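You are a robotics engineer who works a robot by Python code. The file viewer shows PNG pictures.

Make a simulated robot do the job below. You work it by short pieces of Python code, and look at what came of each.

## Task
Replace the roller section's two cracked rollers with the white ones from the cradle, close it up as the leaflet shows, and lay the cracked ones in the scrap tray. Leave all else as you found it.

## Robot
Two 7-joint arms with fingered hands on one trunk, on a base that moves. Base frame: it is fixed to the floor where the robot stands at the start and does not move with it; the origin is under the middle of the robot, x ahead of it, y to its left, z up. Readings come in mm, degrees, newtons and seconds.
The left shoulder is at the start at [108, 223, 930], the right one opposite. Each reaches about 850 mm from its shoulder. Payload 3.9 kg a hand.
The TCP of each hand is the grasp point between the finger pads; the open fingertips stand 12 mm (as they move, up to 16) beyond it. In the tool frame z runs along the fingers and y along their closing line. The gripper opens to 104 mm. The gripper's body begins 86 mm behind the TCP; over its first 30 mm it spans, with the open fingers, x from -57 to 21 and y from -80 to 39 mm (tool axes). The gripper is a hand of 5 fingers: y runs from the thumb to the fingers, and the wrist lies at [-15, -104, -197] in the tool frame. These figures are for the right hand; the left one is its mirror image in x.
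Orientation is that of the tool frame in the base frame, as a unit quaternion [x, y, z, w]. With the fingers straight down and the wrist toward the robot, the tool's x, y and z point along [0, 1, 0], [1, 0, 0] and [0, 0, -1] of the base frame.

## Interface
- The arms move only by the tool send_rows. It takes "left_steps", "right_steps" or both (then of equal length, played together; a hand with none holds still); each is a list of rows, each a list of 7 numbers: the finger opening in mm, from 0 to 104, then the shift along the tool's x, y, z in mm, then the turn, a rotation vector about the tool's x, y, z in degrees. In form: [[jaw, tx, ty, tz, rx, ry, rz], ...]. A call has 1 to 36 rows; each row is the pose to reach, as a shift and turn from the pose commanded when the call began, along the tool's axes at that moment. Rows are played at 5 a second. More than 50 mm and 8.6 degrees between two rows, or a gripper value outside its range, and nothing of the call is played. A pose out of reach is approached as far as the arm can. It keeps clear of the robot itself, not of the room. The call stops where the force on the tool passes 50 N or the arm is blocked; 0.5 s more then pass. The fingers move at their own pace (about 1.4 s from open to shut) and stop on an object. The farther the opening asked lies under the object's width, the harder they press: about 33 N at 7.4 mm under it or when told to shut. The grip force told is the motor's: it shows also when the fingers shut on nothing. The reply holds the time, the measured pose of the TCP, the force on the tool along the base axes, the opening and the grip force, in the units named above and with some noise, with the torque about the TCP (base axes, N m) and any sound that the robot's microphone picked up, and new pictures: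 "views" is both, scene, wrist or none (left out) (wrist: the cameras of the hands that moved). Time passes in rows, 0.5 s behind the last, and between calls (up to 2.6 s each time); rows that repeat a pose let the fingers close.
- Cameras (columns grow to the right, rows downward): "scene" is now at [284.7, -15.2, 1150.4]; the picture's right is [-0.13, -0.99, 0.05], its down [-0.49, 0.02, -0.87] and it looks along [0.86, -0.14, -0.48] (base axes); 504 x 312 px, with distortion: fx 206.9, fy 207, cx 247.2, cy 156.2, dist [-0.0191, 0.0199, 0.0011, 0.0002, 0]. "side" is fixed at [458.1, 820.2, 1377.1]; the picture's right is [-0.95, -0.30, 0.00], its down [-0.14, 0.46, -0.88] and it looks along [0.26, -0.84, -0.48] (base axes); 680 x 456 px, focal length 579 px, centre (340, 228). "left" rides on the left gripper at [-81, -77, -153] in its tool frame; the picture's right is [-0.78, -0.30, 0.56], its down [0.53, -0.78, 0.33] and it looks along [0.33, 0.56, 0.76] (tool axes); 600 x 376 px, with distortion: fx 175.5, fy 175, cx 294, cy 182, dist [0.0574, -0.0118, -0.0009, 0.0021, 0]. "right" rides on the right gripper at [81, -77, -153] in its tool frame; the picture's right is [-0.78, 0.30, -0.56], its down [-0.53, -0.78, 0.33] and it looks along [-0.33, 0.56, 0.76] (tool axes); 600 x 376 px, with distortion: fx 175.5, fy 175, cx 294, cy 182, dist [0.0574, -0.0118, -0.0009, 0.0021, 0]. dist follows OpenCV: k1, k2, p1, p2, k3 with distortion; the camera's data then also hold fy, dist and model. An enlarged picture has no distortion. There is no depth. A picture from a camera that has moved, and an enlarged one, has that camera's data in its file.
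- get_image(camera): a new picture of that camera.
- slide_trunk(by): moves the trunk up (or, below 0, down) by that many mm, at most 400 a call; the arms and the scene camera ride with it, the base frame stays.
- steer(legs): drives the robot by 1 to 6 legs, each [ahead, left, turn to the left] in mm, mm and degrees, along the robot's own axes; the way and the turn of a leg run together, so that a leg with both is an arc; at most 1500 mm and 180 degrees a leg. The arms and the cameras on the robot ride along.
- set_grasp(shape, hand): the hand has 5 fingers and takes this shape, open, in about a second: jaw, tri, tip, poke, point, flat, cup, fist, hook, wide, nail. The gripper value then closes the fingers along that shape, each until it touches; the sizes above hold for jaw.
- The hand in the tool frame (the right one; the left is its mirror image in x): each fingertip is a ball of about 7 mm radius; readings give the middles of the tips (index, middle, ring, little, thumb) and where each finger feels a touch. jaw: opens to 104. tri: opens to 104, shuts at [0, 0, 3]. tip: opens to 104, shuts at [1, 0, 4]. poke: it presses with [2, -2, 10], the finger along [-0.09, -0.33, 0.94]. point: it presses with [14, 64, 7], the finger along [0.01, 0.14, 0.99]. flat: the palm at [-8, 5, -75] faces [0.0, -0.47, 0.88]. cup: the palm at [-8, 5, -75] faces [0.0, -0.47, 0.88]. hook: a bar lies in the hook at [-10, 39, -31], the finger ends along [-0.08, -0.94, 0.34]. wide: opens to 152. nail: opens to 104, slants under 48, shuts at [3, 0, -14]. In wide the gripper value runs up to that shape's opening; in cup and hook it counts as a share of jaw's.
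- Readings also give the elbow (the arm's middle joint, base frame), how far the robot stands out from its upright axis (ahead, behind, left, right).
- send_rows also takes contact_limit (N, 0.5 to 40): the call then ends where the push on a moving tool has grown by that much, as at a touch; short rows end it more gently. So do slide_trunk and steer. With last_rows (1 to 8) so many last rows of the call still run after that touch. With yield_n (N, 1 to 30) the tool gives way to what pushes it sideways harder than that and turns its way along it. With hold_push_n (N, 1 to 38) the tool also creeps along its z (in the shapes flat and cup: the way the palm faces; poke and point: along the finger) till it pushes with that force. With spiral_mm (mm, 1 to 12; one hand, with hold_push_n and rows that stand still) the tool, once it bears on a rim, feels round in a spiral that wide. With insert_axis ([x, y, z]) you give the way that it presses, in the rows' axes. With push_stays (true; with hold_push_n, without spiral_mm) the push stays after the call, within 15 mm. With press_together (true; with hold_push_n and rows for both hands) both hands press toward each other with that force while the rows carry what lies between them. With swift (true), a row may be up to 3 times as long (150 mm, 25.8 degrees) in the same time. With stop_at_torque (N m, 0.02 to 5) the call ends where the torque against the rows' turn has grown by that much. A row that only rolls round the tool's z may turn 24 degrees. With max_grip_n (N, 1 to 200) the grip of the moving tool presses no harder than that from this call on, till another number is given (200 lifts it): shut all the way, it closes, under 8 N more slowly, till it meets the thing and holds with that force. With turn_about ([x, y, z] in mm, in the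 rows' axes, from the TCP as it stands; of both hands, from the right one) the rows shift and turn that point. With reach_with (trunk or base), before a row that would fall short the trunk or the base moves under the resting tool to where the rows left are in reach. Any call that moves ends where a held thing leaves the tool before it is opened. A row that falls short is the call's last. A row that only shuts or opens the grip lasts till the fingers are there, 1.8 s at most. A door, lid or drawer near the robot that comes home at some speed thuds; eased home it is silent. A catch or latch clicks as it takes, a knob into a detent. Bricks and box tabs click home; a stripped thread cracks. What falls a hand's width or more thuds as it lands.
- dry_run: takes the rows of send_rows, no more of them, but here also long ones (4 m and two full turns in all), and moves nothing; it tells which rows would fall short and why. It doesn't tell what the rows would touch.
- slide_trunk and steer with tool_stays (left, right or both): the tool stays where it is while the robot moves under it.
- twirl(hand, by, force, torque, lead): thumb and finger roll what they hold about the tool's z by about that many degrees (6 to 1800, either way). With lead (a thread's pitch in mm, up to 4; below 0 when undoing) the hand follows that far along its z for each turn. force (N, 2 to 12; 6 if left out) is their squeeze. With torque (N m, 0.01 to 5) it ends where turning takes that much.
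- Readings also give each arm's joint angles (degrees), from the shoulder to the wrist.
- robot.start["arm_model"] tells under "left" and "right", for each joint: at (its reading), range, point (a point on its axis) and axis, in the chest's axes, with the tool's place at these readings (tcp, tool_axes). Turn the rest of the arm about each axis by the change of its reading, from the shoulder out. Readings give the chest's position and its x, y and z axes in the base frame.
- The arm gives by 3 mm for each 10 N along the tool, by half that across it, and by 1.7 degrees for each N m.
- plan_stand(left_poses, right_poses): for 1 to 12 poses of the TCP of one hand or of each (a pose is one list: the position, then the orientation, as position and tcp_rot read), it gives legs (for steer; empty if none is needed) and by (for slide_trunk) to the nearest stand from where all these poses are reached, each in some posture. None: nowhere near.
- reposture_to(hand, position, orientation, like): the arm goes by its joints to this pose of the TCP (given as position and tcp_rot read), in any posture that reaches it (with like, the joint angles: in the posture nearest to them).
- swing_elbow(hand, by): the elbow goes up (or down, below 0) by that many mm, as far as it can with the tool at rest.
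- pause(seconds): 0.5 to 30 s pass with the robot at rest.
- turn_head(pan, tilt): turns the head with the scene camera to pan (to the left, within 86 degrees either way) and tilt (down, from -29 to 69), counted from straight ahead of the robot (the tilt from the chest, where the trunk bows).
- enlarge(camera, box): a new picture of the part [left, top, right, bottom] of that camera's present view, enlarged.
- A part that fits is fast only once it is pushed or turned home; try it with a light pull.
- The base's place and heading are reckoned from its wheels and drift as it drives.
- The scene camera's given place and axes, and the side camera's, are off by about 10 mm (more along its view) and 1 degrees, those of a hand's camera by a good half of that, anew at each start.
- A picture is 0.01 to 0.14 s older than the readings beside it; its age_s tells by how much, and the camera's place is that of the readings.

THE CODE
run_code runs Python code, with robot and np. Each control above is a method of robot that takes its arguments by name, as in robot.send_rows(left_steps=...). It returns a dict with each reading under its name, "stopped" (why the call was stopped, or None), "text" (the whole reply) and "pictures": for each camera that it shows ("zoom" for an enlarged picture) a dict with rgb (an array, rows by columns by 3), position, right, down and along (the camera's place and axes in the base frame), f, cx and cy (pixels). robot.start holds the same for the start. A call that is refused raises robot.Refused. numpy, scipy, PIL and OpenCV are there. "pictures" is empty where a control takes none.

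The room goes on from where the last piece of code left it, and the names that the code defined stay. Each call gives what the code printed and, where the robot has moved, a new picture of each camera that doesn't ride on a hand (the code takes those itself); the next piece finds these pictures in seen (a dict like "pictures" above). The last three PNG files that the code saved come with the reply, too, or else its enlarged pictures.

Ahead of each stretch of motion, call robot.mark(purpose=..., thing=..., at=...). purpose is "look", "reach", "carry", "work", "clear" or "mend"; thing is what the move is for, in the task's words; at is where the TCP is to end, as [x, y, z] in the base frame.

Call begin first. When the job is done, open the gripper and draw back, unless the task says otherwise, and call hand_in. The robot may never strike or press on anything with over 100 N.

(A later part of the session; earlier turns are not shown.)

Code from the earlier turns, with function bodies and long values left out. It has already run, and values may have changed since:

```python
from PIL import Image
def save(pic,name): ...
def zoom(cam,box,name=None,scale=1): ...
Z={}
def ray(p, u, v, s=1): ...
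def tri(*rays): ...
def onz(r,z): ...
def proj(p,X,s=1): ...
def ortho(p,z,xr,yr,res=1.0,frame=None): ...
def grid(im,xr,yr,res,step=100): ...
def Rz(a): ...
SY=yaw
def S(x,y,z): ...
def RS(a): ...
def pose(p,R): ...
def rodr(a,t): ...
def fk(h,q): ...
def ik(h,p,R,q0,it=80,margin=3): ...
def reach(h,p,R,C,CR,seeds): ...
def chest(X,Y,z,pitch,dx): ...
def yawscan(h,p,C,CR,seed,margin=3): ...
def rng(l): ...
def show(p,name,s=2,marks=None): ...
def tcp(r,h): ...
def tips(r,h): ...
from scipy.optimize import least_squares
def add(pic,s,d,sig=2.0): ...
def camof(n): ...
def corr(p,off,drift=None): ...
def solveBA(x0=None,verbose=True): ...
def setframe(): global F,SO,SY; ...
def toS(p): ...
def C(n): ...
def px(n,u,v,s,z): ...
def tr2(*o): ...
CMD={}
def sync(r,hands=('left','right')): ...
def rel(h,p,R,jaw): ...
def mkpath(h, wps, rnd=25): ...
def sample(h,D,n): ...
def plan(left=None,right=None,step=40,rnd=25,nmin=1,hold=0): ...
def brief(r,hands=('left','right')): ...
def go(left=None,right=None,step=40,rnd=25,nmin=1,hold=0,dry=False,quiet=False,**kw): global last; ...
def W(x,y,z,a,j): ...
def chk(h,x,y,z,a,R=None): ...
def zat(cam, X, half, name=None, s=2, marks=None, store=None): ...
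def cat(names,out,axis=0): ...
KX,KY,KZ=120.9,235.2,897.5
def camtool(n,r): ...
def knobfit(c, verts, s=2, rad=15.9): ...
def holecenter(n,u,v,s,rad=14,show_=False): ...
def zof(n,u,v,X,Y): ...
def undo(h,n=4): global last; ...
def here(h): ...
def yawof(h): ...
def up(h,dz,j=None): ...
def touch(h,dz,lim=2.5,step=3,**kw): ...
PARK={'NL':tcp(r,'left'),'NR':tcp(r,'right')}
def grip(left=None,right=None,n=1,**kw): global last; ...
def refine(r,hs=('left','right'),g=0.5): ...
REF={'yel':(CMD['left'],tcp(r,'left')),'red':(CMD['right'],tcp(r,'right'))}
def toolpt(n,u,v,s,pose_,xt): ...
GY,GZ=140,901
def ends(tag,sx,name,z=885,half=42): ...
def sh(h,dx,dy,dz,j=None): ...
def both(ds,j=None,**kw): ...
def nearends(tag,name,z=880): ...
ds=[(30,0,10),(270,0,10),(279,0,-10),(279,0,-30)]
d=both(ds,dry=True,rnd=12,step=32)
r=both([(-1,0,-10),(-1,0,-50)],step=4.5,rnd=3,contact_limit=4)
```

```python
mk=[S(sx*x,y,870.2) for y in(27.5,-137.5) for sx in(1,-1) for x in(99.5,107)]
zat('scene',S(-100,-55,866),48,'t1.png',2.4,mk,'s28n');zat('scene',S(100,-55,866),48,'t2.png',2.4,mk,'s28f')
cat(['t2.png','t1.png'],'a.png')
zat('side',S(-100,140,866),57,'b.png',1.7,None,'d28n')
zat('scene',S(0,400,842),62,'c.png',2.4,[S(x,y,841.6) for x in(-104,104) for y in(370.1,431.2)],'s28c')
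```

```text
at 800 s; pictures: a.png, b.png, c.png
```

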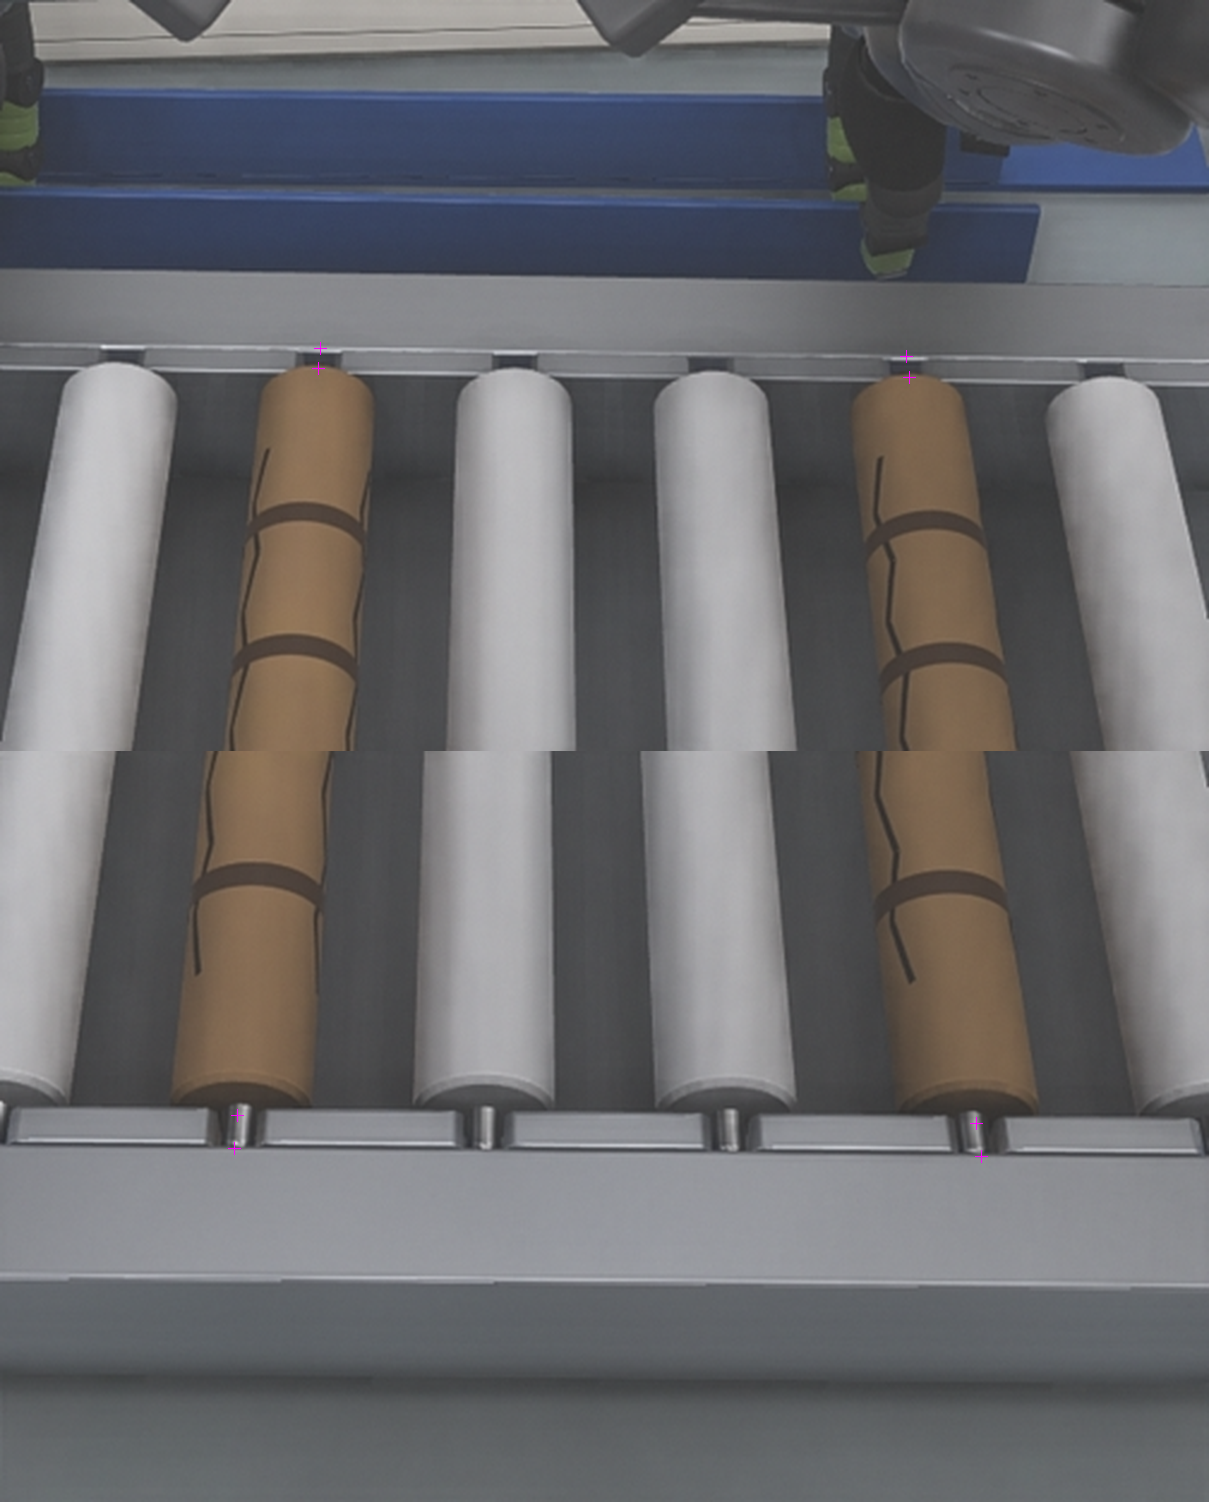

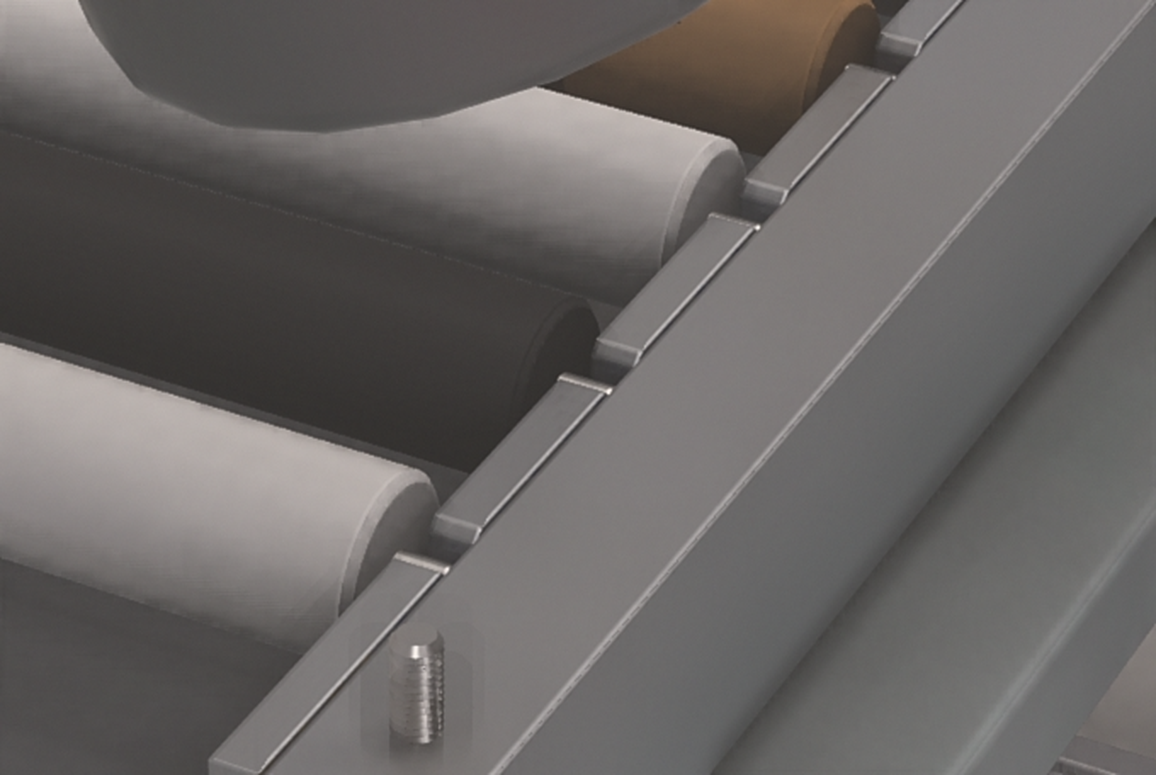

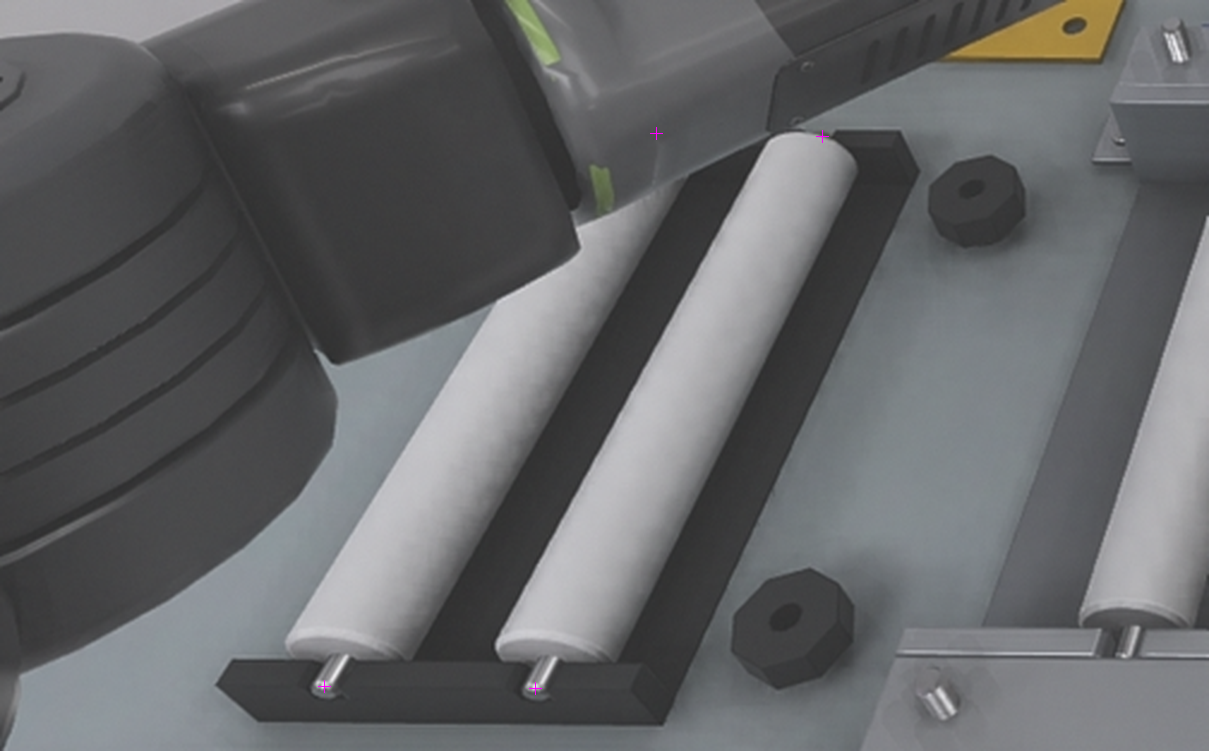

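```python
def rayS(n,u,v,s):
    o,d=ray(C(n),u,v,s);return toS(o),Rz(SY).T@d
def cylfit(obs,x0,rad=None):
    def f(x):
        out=[]
        for n,u,v,s in obs:
            o,d=rayS(n,u,v,s);dd=d[1:]/np.linalg.norm(d[1:]);e=x[:2]-o[1:]
            out.append(abs(dd[0]*e[1]-dd[1]*e[0])-(rad or x[2]))
        return out
    so=least_squares(f,x0);return so.x,np.round(so.fun,1)
print('roller1',cylfit([('d28n',100,376,1.7),('d28n',300,438,1.7),('d28n',100,591,1.7),('d28n',250,637,1.7),('s1L',650,414,2.5),('s1L',746,414,2.5),('s28c',1140,430,2.4),('l1b',760,165,2),('l1b',915,135,2)],[192.5,862,16]))
print('roller4',cylfit([('s28n',196,890-751,2.4),('s28n',323,890-751,2.4),('s28f',247,530,2.4),('s28f',364,530,2.4)],[27.5,862,16],16))
print('roller7',cylfit([('s28n',876,905-751,2.4),('s28n',1005,905-751,2.4),('s28f',866,545,2.4),('s28f',987,545,2.4)],[-137.5,862,16],16))
print('crad1',cylfit([('dC',600,168,1.6),('dC',600,293,1.6),('s28c',613,420,2.4),('s28c',734,420,2.4),('l1b',218,330,2),('l1b',337,330,2)],[370,842,16]))
print('crad2',cylfit([('dC',500,325,1.6),('dC',500,470,1.6),('s28c',420,420,2.4),('s28c',547,420,2.4),('l1b',58,330,2),('l1b',172,330,2)],[431,842,16]))
print('axle ends',px('s28n',240,1146-751,2.4,865),px('s28n',976,1152-751,2.4,865),'slot wall',px('s28n',350,1150-751,2.4,870.2),px('s28n',350,1109-751,2.4,870.2),px('s28f',400,350,2.4,870.2),px('s28f',400,371,2.4,870.2))
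print('cradle corners',px('dC',390,52,1.6,846),px('dC',66,306,1.6,846),px('dC',1010,290,1.6,846),px('dC',722,614,1.6,846),px('dC',83,375,1.6,820.5),px('dC',737,684,1.6,820.5),px('dC',1013,360,1.6,820.5))
print('crad roller top ends',px('dC',380,78,1.6,857.5),px('dC',915,292,1.6,857.5),px('dC',215,206,1.6,857.5),px('dC',775,453,1.6,857.5))
```

```text
roller1 (array([193. , 862.6,  15.9]), array([-0.1, -0.3, -0.1, -0.4, -0.1,  0.7, -0.4,  1. , -0.3]))
roller4 (array([ 29.6, 839.8,  16. ]), array([-0.5,  0.2,  0.5, -0.3]))
roller7 (array([-140.2,  849.4,   16. ]), array([-0.1, -0.4,  0.1,  0.4]))
crad1 (array([369.3, 841.4,  15.5]), array([-0.6, -0.7,  1.3, -0.1, -0.6,  0.7]))
crad2 (array([429.8, 841.3,  15.9]), array([-0.2, -0.5,  1.3, -0.9, -1. ,  1.2]))
axle ends [-104.1   26.7  865. ] [-103.7 -137.7  865. ] slot wall [-107.2    1.9  870.2] [-97.8   2.4 870.2] [106.6   5.1 870.2] [ 98.9   4.7 870.2]
cradle corners [103.4 341.6 846. ] [104.  460.7 846. ] [-105.2  341.4  846. ] [-104.6  462.4  846. ] [106.  459.4 820.5] [-104.2  459.7  820.5] [-104.1  340.1  820.5]
crad roller top ends [ 86.2 362.4 857.5] [-91.8 363.9 857.5] [ 87.2 423.3 857.5] [-93.4 425.4 857.5]
at 800 s; pictures: none, as the robot has not moved
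```

```python
robot.mark(purpose='clear',thing='near blue guide',at=S(177,GY,915).round().tolist())
r=grip(14,14);refine(r,g=.5);PARK['near']=dict(CMD)
robot.mark(purpose='reach',thing='cracked roller and white roller',at=S(0,27.5,868).round().tolist())
Lw=[up('left',70),W(110,230,935,-30,30),W(0,369.8,915,-90,40),W(0,369.8,875,-90,40)]
Rw=[up('right',70),W(110,-100,935,-30,30),W(0,27.5,925,-90,38),W(0,27.5,896,-90,38)]
d=go(Lw,Rw,dry=True,rnd=18)
if 'every row' in d['text']:
    r=go(Lw,Rw,rnd=18,hold=1);refine(r,g=.4);r29=r
    print(r['right_joint angles'],r['left_joint angles'])
    zat('left',S(0,370,850),110,'a.png',2,list(tips(r,'left')[[0,1,4]])+[S(-104,369.8,841.4)],'l29')
    zat('right',S(0,27,870),110,'b.png',2,list(tips(r,'right')[[0,1,4]])+[S(104,27.5,862.5)],'r29')
```

```text
left S [176.5 139.5 851.1] rpy [ 0.2  0.  -0.2] cmd-meas [ 0.4 -1.1  0.7] F [-1.   0.4 -0.4] T [-0.03, 0.01, 0.02] w 14.7 g 0.1
right S [ 174.5 -140.2  848.2] rpy [ 0.  -0.2 -0. ] cmd-meas [1.  0.1 2.1] F [0.1 0.7 0.2] T [-0.03, 0.03, -0.04] w 14.9 g 0.1
    left_mean force: [0.05, -0.29, 0.05]
    right_mean force: [-0.03, 0.3, 0.13]
    left joints allow a turn about the tool's z of: [70.0, -70.0]
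    right joints allow a turn about the tool's z of: [60.0, -20.0]
18 rows: every row is in reach
left fingertips at the last pose, as now bent (base frame): [[779.0, 279.0, 870.0], [797.0, 275.0, 870.0], [816.0, 293.0, 931.0], [828.0, 291.0, 938.0], [793.0, 305.0, 871.0]]
right fingertips at the last pose, as now bent (base frame): [[731.0, -61.0, 893.0], [714.0, -58.0, 894.0], [703.0, -34.0, 955.0], [692.0, -31.0, 959.0], [729.0, -31.0, 894.0]]
left S [ -1.1 370.3 875.4] rpy [  0.   -0.1 -90. ] cmd-meas [ 1.1 -0.5 -0.4] F [ 0.4 -1.2 -0.8] T [-0.05, -0.01, 0.02] w 39.5 g 0.1
right S [  2.1  28.4 898.2] rpy [ -0.1  -0.2 -90.2] cmd-meas [-2.1 -0.9 -2.2] F [-0.4  0.8 -0.5] T [-0.01, -0.03, 0.02] w 37.9 g 0.0
    left joints allow a turn about the tool's z of: [90.0, -240.0]
    right joints allow a turn about the tool's z of: [30.0, -150.0]
[80.8, -14.8, -101.7, 51.4, -106.2, 111.2, -23.7] [59.7, 58.0, -66.9, 64.9, 114.9, -78.9, -92.3]
at 806 s; pictures: scene, side, a.png, b.png
```

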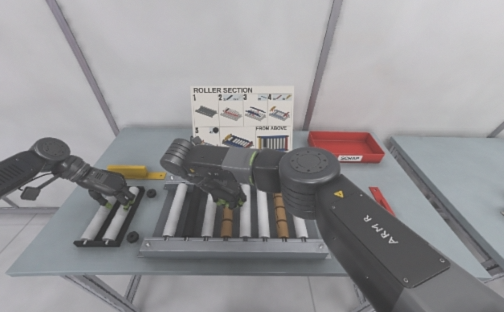

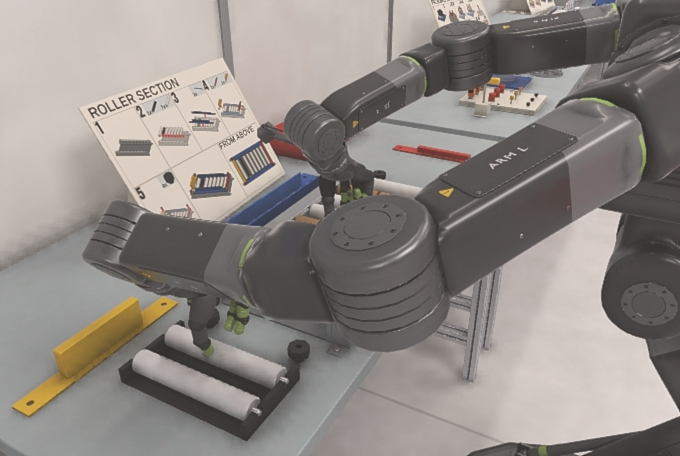

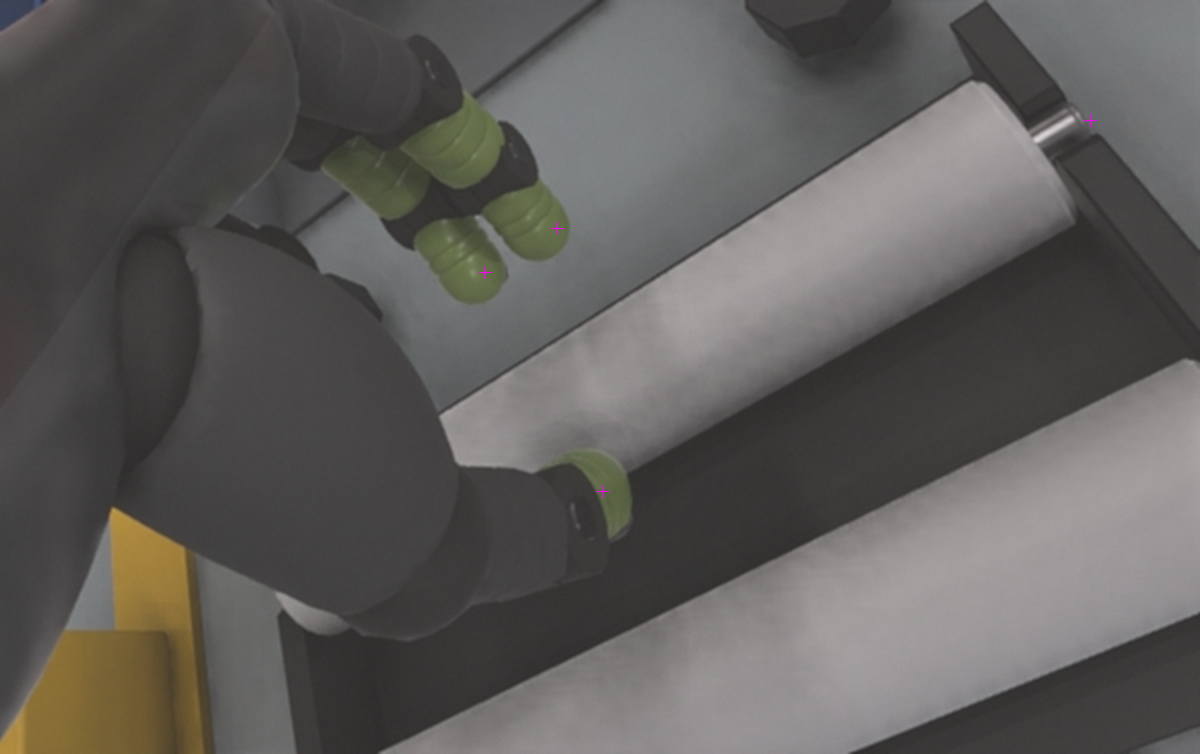

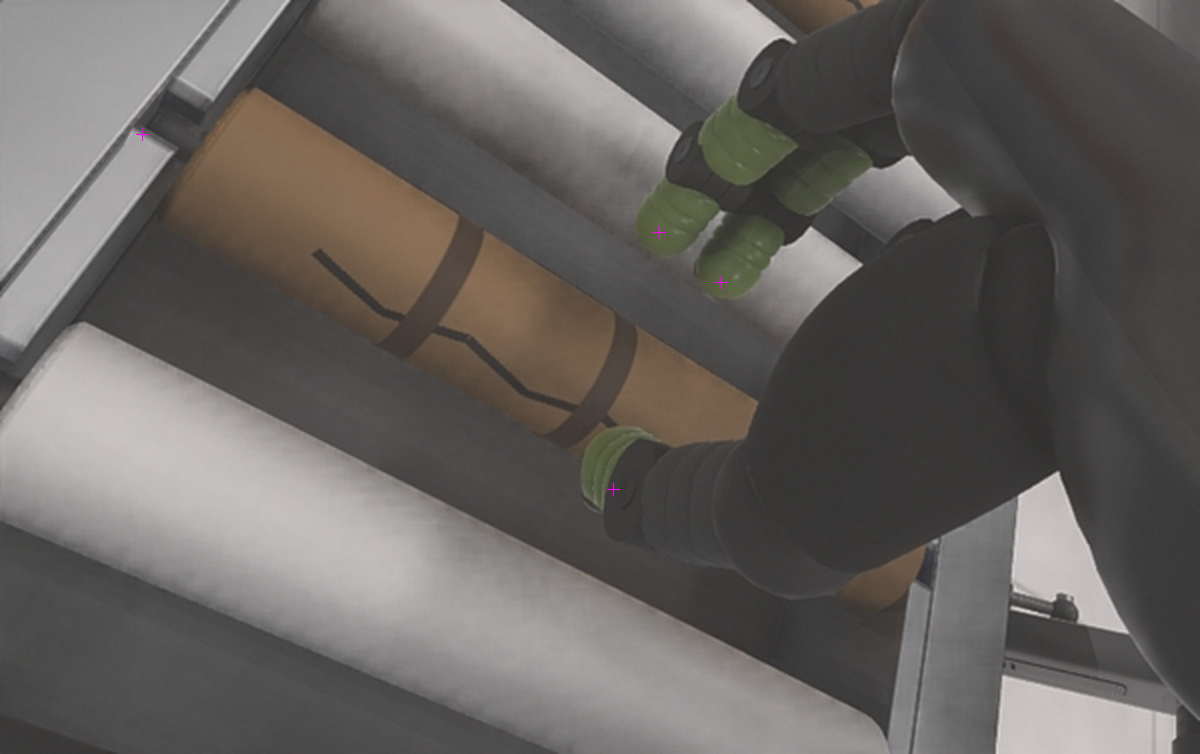

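```python
robot.mark(purpose='reach',thing='cracked roller and white roller',at=S(0,27.5,868).round().tolist())
r=go([W(0,369.8,846,-90,39)],[W(0.5,28,868,-90,37)],step=8,contact_limit=4,hold=1)
if not r['stopped']:
    r=grip(0,0,n=2,max_grip_n=16);refine(r,g=.25)
r30=r
print(r['left_fingertips'],r['right_fingertips'])
zat('left',S(-30,370,845),110,'a.png',2,[S(-104,369.8,841.4)],'l30')
zat('right',S(30,27,865),110,'b.png',2,[S(104,27.5,862.5)],'r30')
```

```text
left S [  0.4 371.1 846. ] rpy [  0.   -0.1 -90. ] cmd-meas [-0.4 -1.3 -0. ] F [-0.4  0.5  0.5] T [-0.0, 0.02, 0.03] w 39.5 g 0.0
right S [  0.6  29.  869.3] rpy [ -0.2  -0.  -90.2] cmd-meas [-0.1 -1.  -1.3] F [-0.1  1.6  1.9] T [-0.07, 0.03, -0.01] w 37.8 g 0.1
    right_touch: [-, [-7.7, 44.4, -3.2], -, -, -]
    left joints allow a turn about the tool's z of: [90.0, -60.0]
    right joints allow a turn about the tool's z of: [20.0, -150.0]
left S [  0.5 370.8 846.5] rpy [  0.   -0.1 -90. ] cmd-meas [-0.5 -1.  -0.5] F [0.2 0.1 0.9] T [-0.01, -0.0, 0.0] w 24.6 g 15.5
right S [  2.1  27.4 868.7] rpy [ -0.2   0.1 -90.2] cmd-meas [-1.6  0.6 -0.7] F [-0.4 -2.5  1.9] T [0.0, -0.01, -0.01] w 25.6 g 15.8
    left_mean force: [-0.06, -0.4, 0.21]
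    left_touch: [[-9.4, 14.7, 4.8], [8.6, 14.5, 5.8], -, -, [0.3, -16.1, 3.0]]
    right_mean force: [-0.27, -0.65, 0.9]
    right_touch: [[9.1, 14.7, 5.1], [-9.0, 15.3, 4.5], -, -, [0.3, -16.9, 4.4]]
    left joints allow a turn about the tool's z of: [90.0, -60.0]
    right joints allow a turn about the tool's z of: [20.0, -150.0]
[[-8.8, 18.4, 5.3], [9.5, 20.3, 3.6], [24.4, -6.8, -63.1], [36.6, -6.1, -67.9], [0.3, -21.6, 2.9]] [[9.1, 19.5, 3.1], [-8.6, 19.8, 4.0], [-24.8, -7.0, -62.6], [-35.9, -6.8, -67.9], [0.3, -21.5, 3.0]]
at 810 s; pictures: scene, side, a.png, b.png
```

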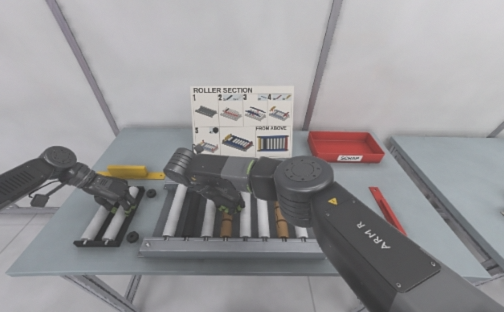

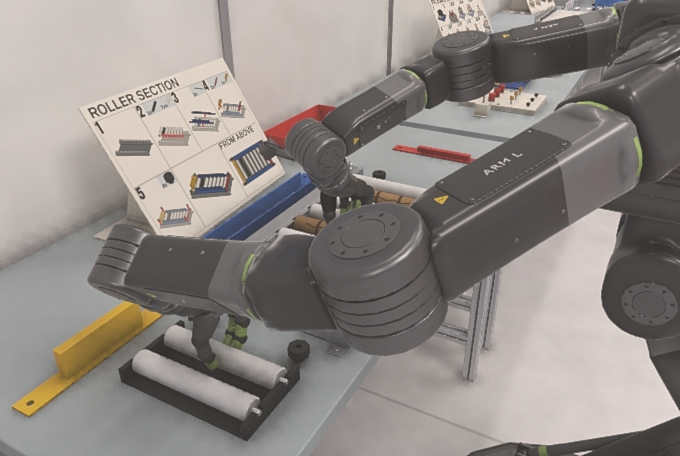

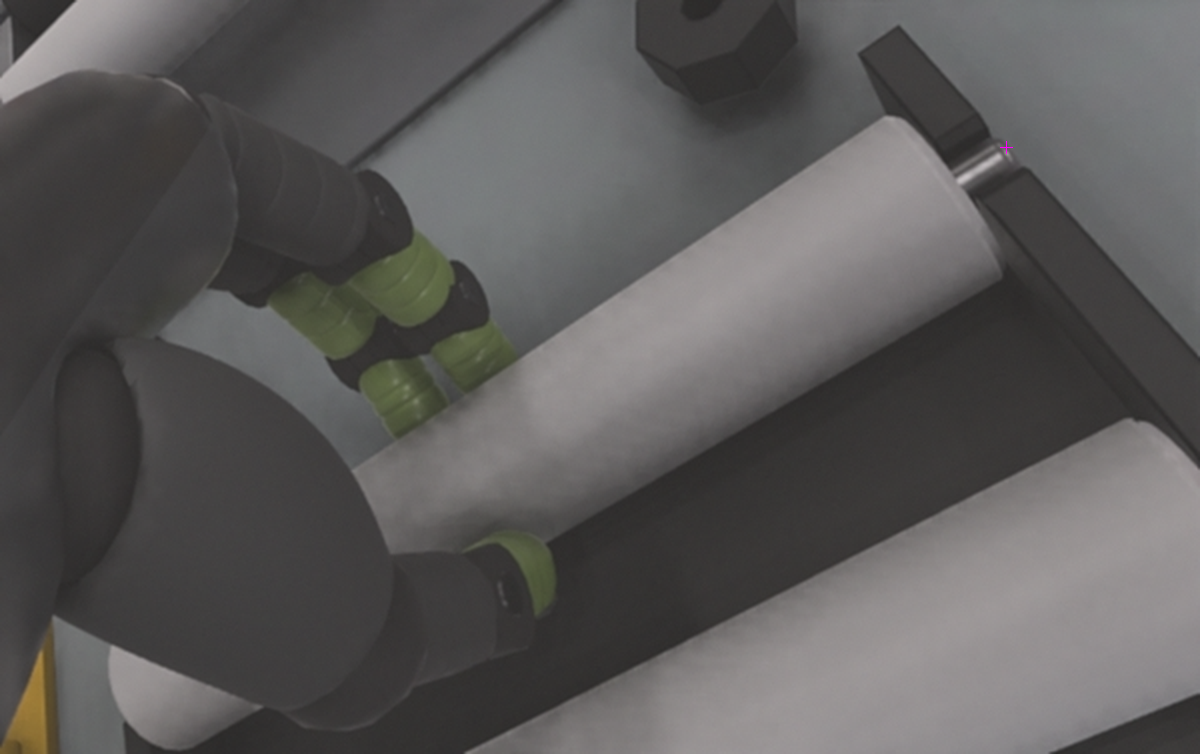

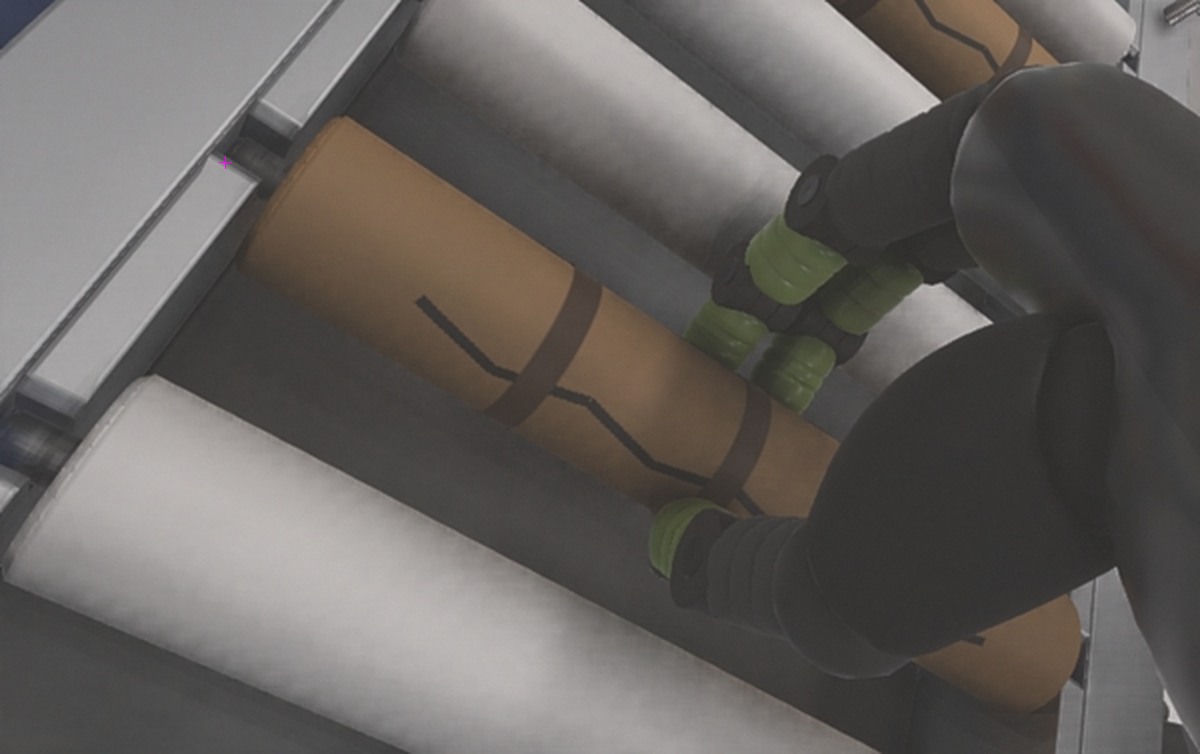

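```python
robot.mark(purpose='carry',thing='cracked roller and white roller',at=S(0,27.5,915).round().tolist())
r=go([up('left',35)],[up('right',45)],step=7,contact_limit=10);refine(r,g=.25);r31=r
zat('left',S(-30,370,880),110,'a.png',2,None,'l31')
zat('right',S(30,27,910),110,'b.png',2,None,'r31')
```

```text
left S [  0.5 369.4 880.9] rpy [  0.   -0.1 -90. ] cmd-meas [-0.3  0.7  0.2] F [-0.3  0.3 -1.8] T [0.01, 0.01, 0.03] w 24.6 g 16.2
right S [  1.9  27.9 913.7] rpy [ -0.2   0.1 -90.2] cmd-meas [-1.  -0.  -0.5] F [ 0.5 -0.4 -0.7] T [0.03, -0.05, 0.03] w 24.6 g 16.2
    left_touch: [[-8.6, 15.0, 5.4], [8.7, 14.6, 5.2], -, -, [0.1, -16.4, 4.0]]
    right_touch: [[8.3, 15.1, 6.0], [-9.7, 15.0, 5.7], -, -, [0.0, -16.0, 3.7]]
    left joints allow a turn about the tool's z of: [90.0, -240.0]
    right joints allow a turn about the tool's z of: [30.0, -150.0]
at 813 s; pictures: scene, side, a.png, b.png
```

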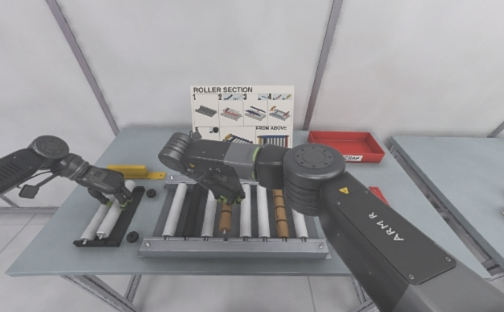

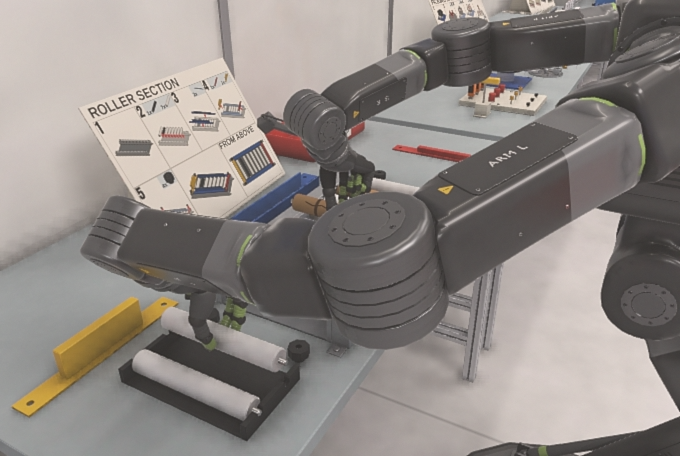

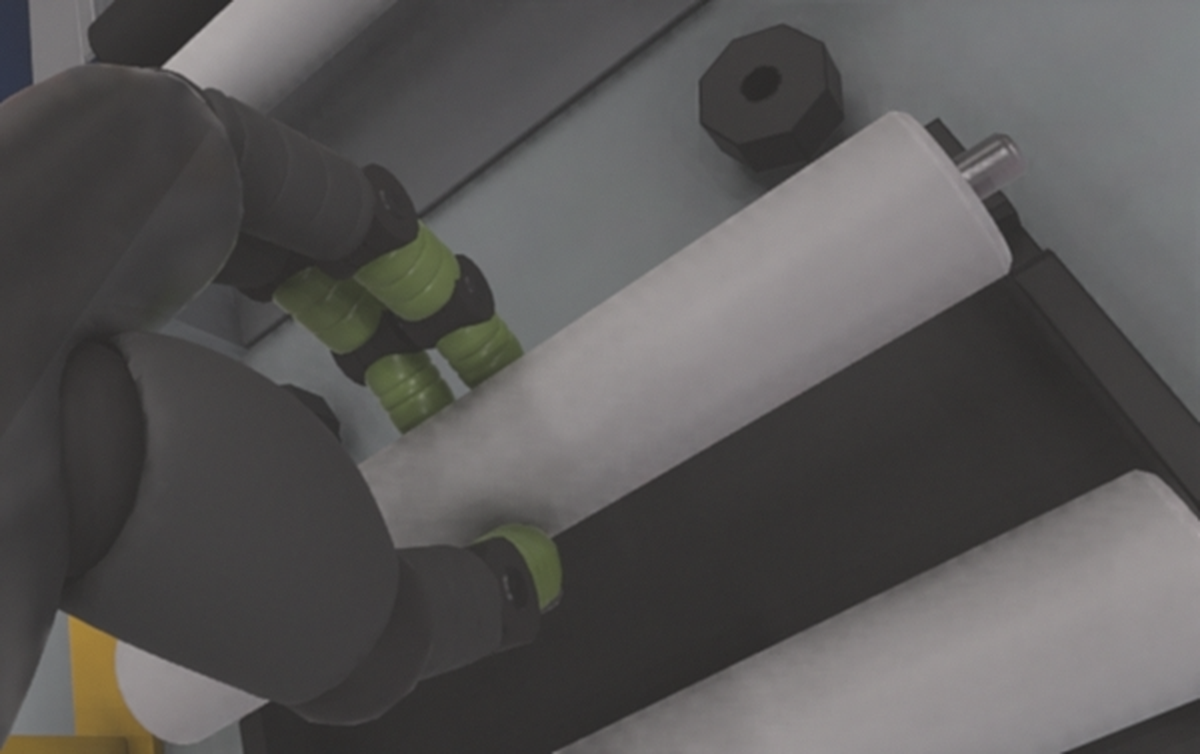

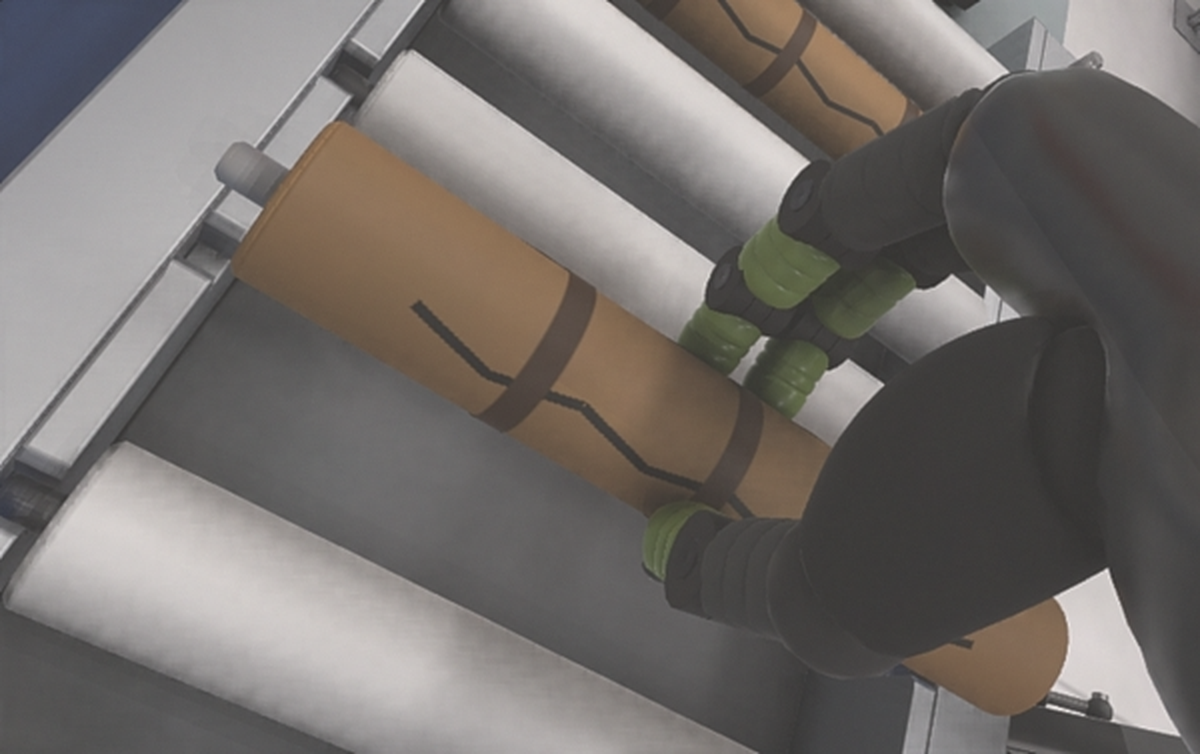

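```python
robot.mark(purpose='carry',thing='cracked roller and white roller',at=S(0,27.5,867).round().tolist())
Lw=[W(0,340,918,-90,0),W(0,50,918,-90,0),W(0,27.5,908,-90,0),W(0,27.5,882,-90,0)]
Rw=[W(0,-380,915,-90,0),W(0,-435,890,-90,0),W(0,-435,852,-90,0)]
d=go(Lw,Rw,dry=True,rnd=14,step=34)
if 'every row' in d['text']:
    r=go(Lw,Rw,rnd=14,step=34);refine(r,g=.25)
    r=touch('right',15,lim=3);r32=r
    zat('left',S(-95,27.5,870),55,'a.png',2,[S(-104,27.5,877),S(-107,27.5,870.2),S(-99,27.5,870.2)],'l32')
    zat('scene',S(0,27.5,870),52,'b.png',2.4,[S(-104,27.5,877),S(104,27.5,877),S(107,27.5,870.2),S(-107,27.5,870.2)],'s32')
```

```text
17 rows: every row is in reach
left fingertips at the last pose, as now bent (base frame): [[712.0, -64.0, 877.0], [730.0, -67.0, 877.0], [750.0, -47.0, 947.0], [762.0, -47.0, 952.0], [729.0, -25.0, 878.0]]
right fingertips at the last pose, as now bent (base frame): [[640.0, -520.0, 847.0], [622.0, -516.0, 847.0], [611.0, -490.0, 916.0], [600.0, -488.0, 922.0], [639.0, -479.0, 848.0]]
left S [  1.   27.3 880.4] rpy [  0.   0. -90.] cmd-meas [-1.   0.2  1.6] F [ 0.7 -0.4 -0.3] T [0.0, 0.0, -0.03] w 24.6 g 15.9
right S [   0.8 -434.6  850.2] rpy [ -0.3   0.2 -90.2] cmd-meas [-0.8 -0.4  1.8] F [ 1.1  0.7 -0.6] T [-0.03, -0.01, 0.0] w 24.7 g 15.9
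    left_touch: [[-9.3, 13.4, 4.4], [7.8, 13.5, 4.5], -, -, [0.1, -16.5, 4.4]]
    right_touch: [[9.6, 14.9, 4.5], [-9.0, 14.0, 4.5], -, -, [1.2, -16.7, 4.0]]
    left joints allow a turn about the tool's z of: [130.0, -200.0]
    right joints allow a turn about the tool's z of: [240.0, -90.0]
STOPPED: stopped in row 6 (right hand): the force on the tool changed by as much as was asked; the commanded pose now lies on the row's line, as far along as the tool got
right S [   0.5 -432.4  843. ] rpy [ -0.3   0.3 -90.2] cmd-meas [0. 0. 0.] F [0.1 0.3 0. ] T [0.03, 0.03, 0.01] w 24.1 g 15.6
    left_touch: [[-8.9, 14.6, 4.3], [9.3, 14.2, 5.1], -, -, [0.1, -17.1, 5.2]]
    right_touch: [[8.8, 15.1, 4.3], [-8.2, 14.6, 4.8], -, -, [0.1, -16.2, 4.1]]
    right joints allow a turn about the tool's z of: [240.0, -100.0]
    stopped in row 6 (right hand): the force on the tool changed by as much as was asked; the commanded pose now lies on the row's line, as far along as the tool got
at 819 s; pictures: scene, side, a.png, b.png
```

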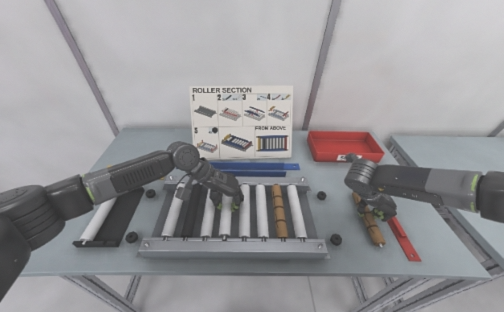

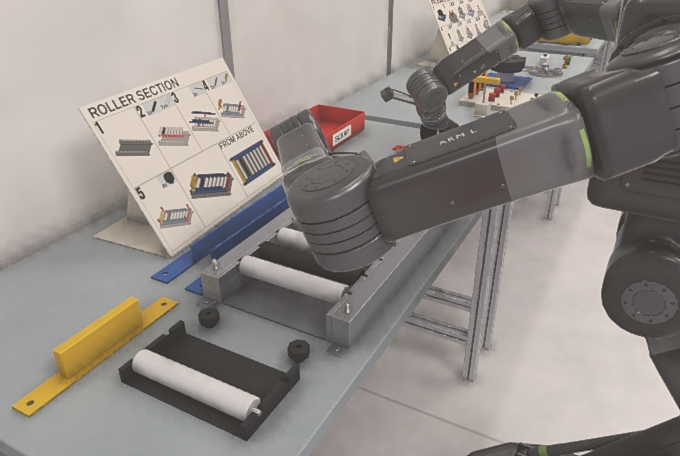

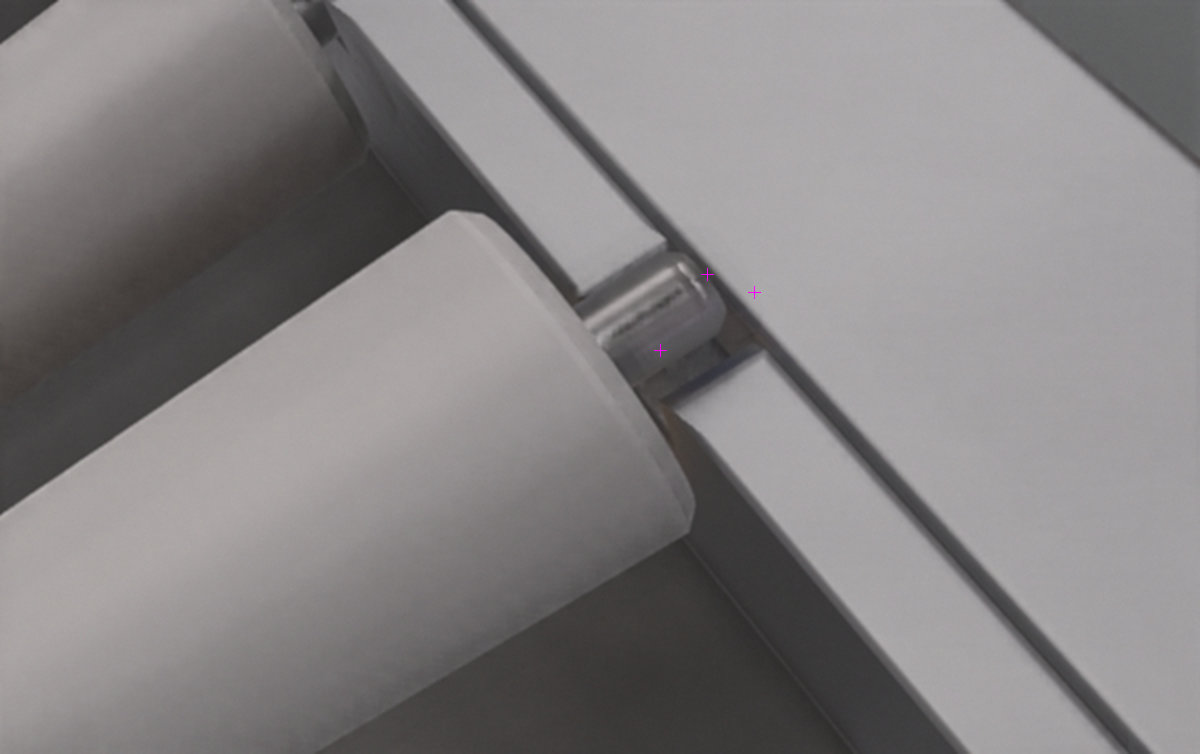

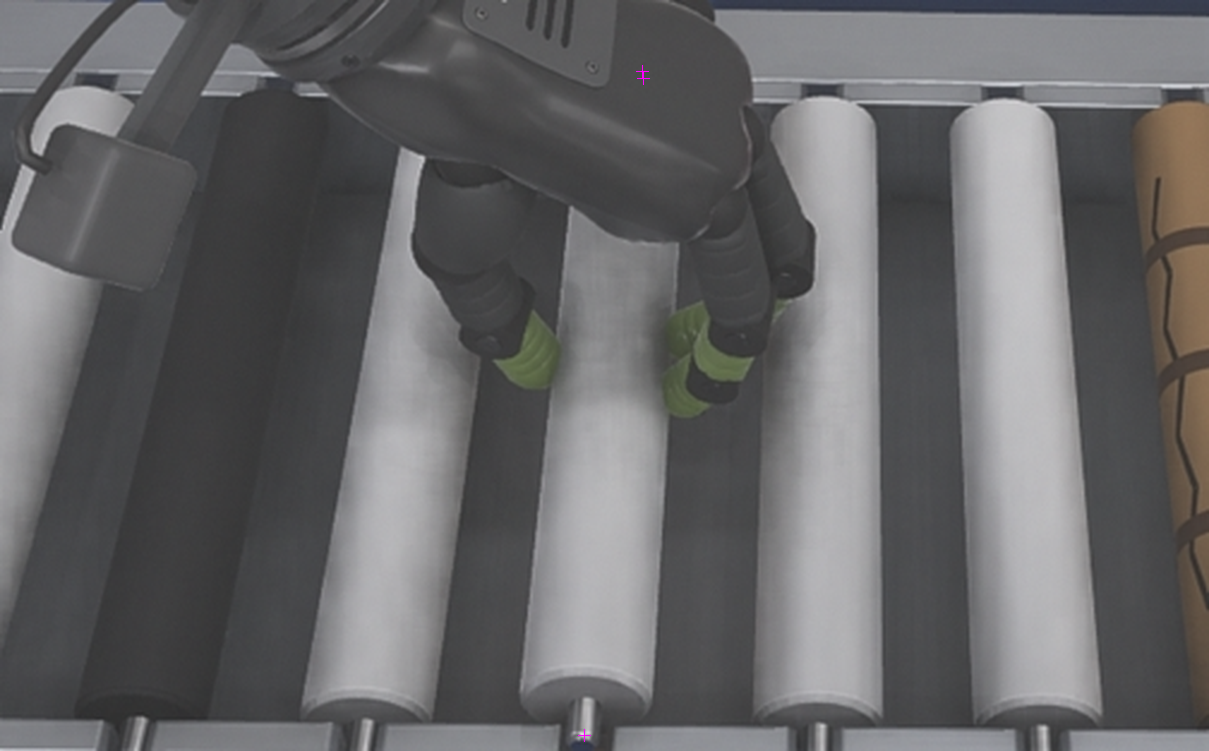

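```python
zat('scene',S(-100,27.5,870),42,None,1,None,'s32n')
p=Z['s32n']['rgb'];Image.fromarray(p[106:206,172:332]).resize((1280,800),Image.LANCZOS).save('a.png')
print([px('l32',u,v,2,870.2) for u,v in[(665,243),(765,352),(578,290),(672,407)]])
print([px('l32',u,v,2,z) for u,v in[(703,287)] for z in(875,877)])
print([px('l30',1007,152,2,z) for z in(841.4,)],px('l30',1000,155,2,841.4))
```

```text
[array([-104.6,   19.3,  870.2]), array([-104.7,   32.5,  870.2]), array([-97.2,  18.7, 870.2]), array([-96.9,  32.4, 870.2])]
[array([-103.6,   27.2,  875. ]), array([-103.2,   28.2,  877. ])]
[array([-103.6,  370.7,  841.4])] [-102.6  370.5  841.4]
at 819 s; pictures: a.png
```

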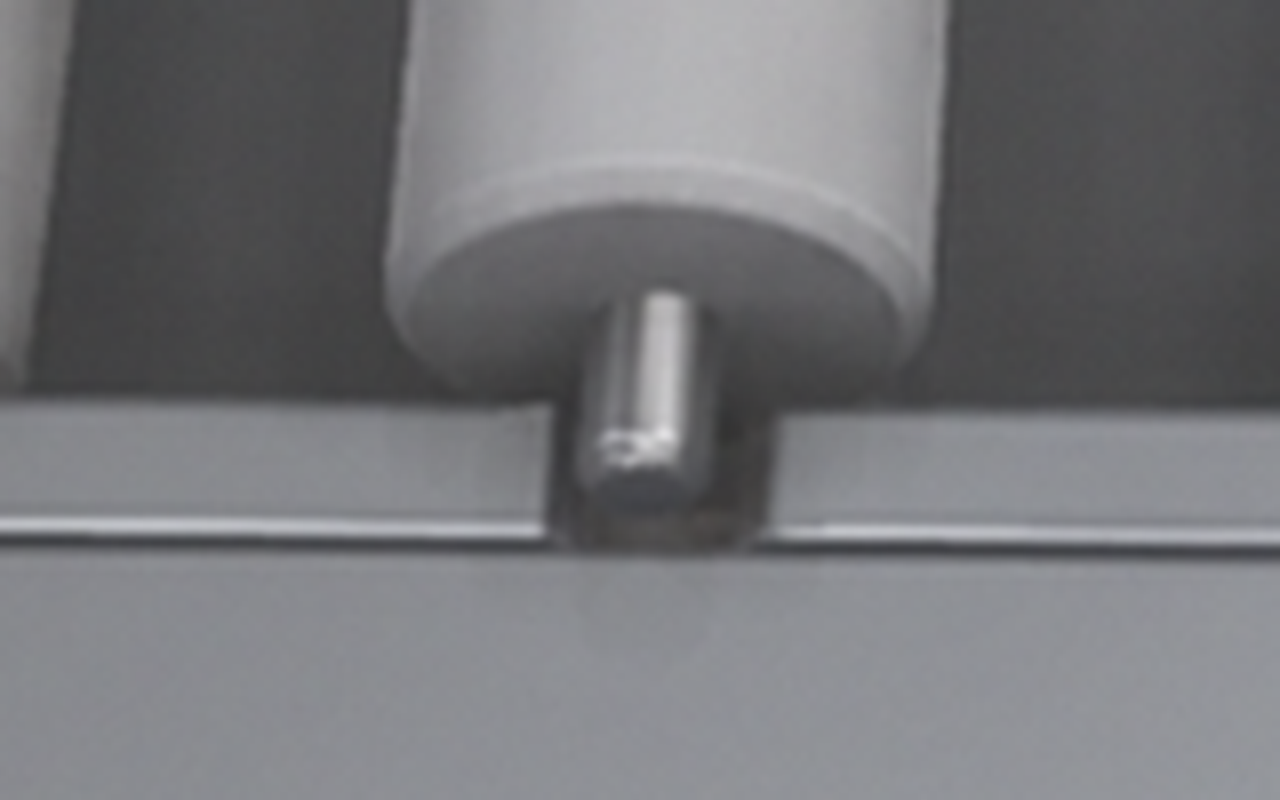

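```python
robot.mark(purpose='carry',thing='first white roller',at=S(0,27.5,867).round().tolist())
r=go([sh('left',0.3,-0.4,-18)],step=3,contact_limit=3);r33=r
zat('left',S(-95,27.5,865),55,'a.png',2,[S(-104,27.5,862.5)],'l33')
zat('scene',S(-50,27.5,870),52,'b.png',2.4,None,'s33')
```

```text
STOPPED: stopped in row 7 (left hand): the force on the tool changed by as much as was asked; the commanded pose now lies on the row's line, as far along as the tool got
left S [  1.2  26.7 868.7] rpy [  0.   0. -90.] cmd-meas [0. 0. 0.] F [-0.   0.6  0.2] T [0.0, 0.0, 0.03] w 23.4 g 16.4
    left_touch: [[-9.3, 14.2, 3.6], [8.8, 13.7, 5.1], -, -, [-0.3, -16.6, 5.3]]
    right_touch: [[7.5, 15.0, 4.4], [-7.6, 13.6, 5.1], -, -, [0.1, -15.6, 4.0]]
    left joints allow a turn about the tool's z of: [130.0, -200.0]
    stopped in row 7 (left hand): the force on the tool changed by as much as was asked; the commanded pose now lies on the row's line, as far along as the tool got
at 821 s; pictures: scene, side, a.png, b.png
```

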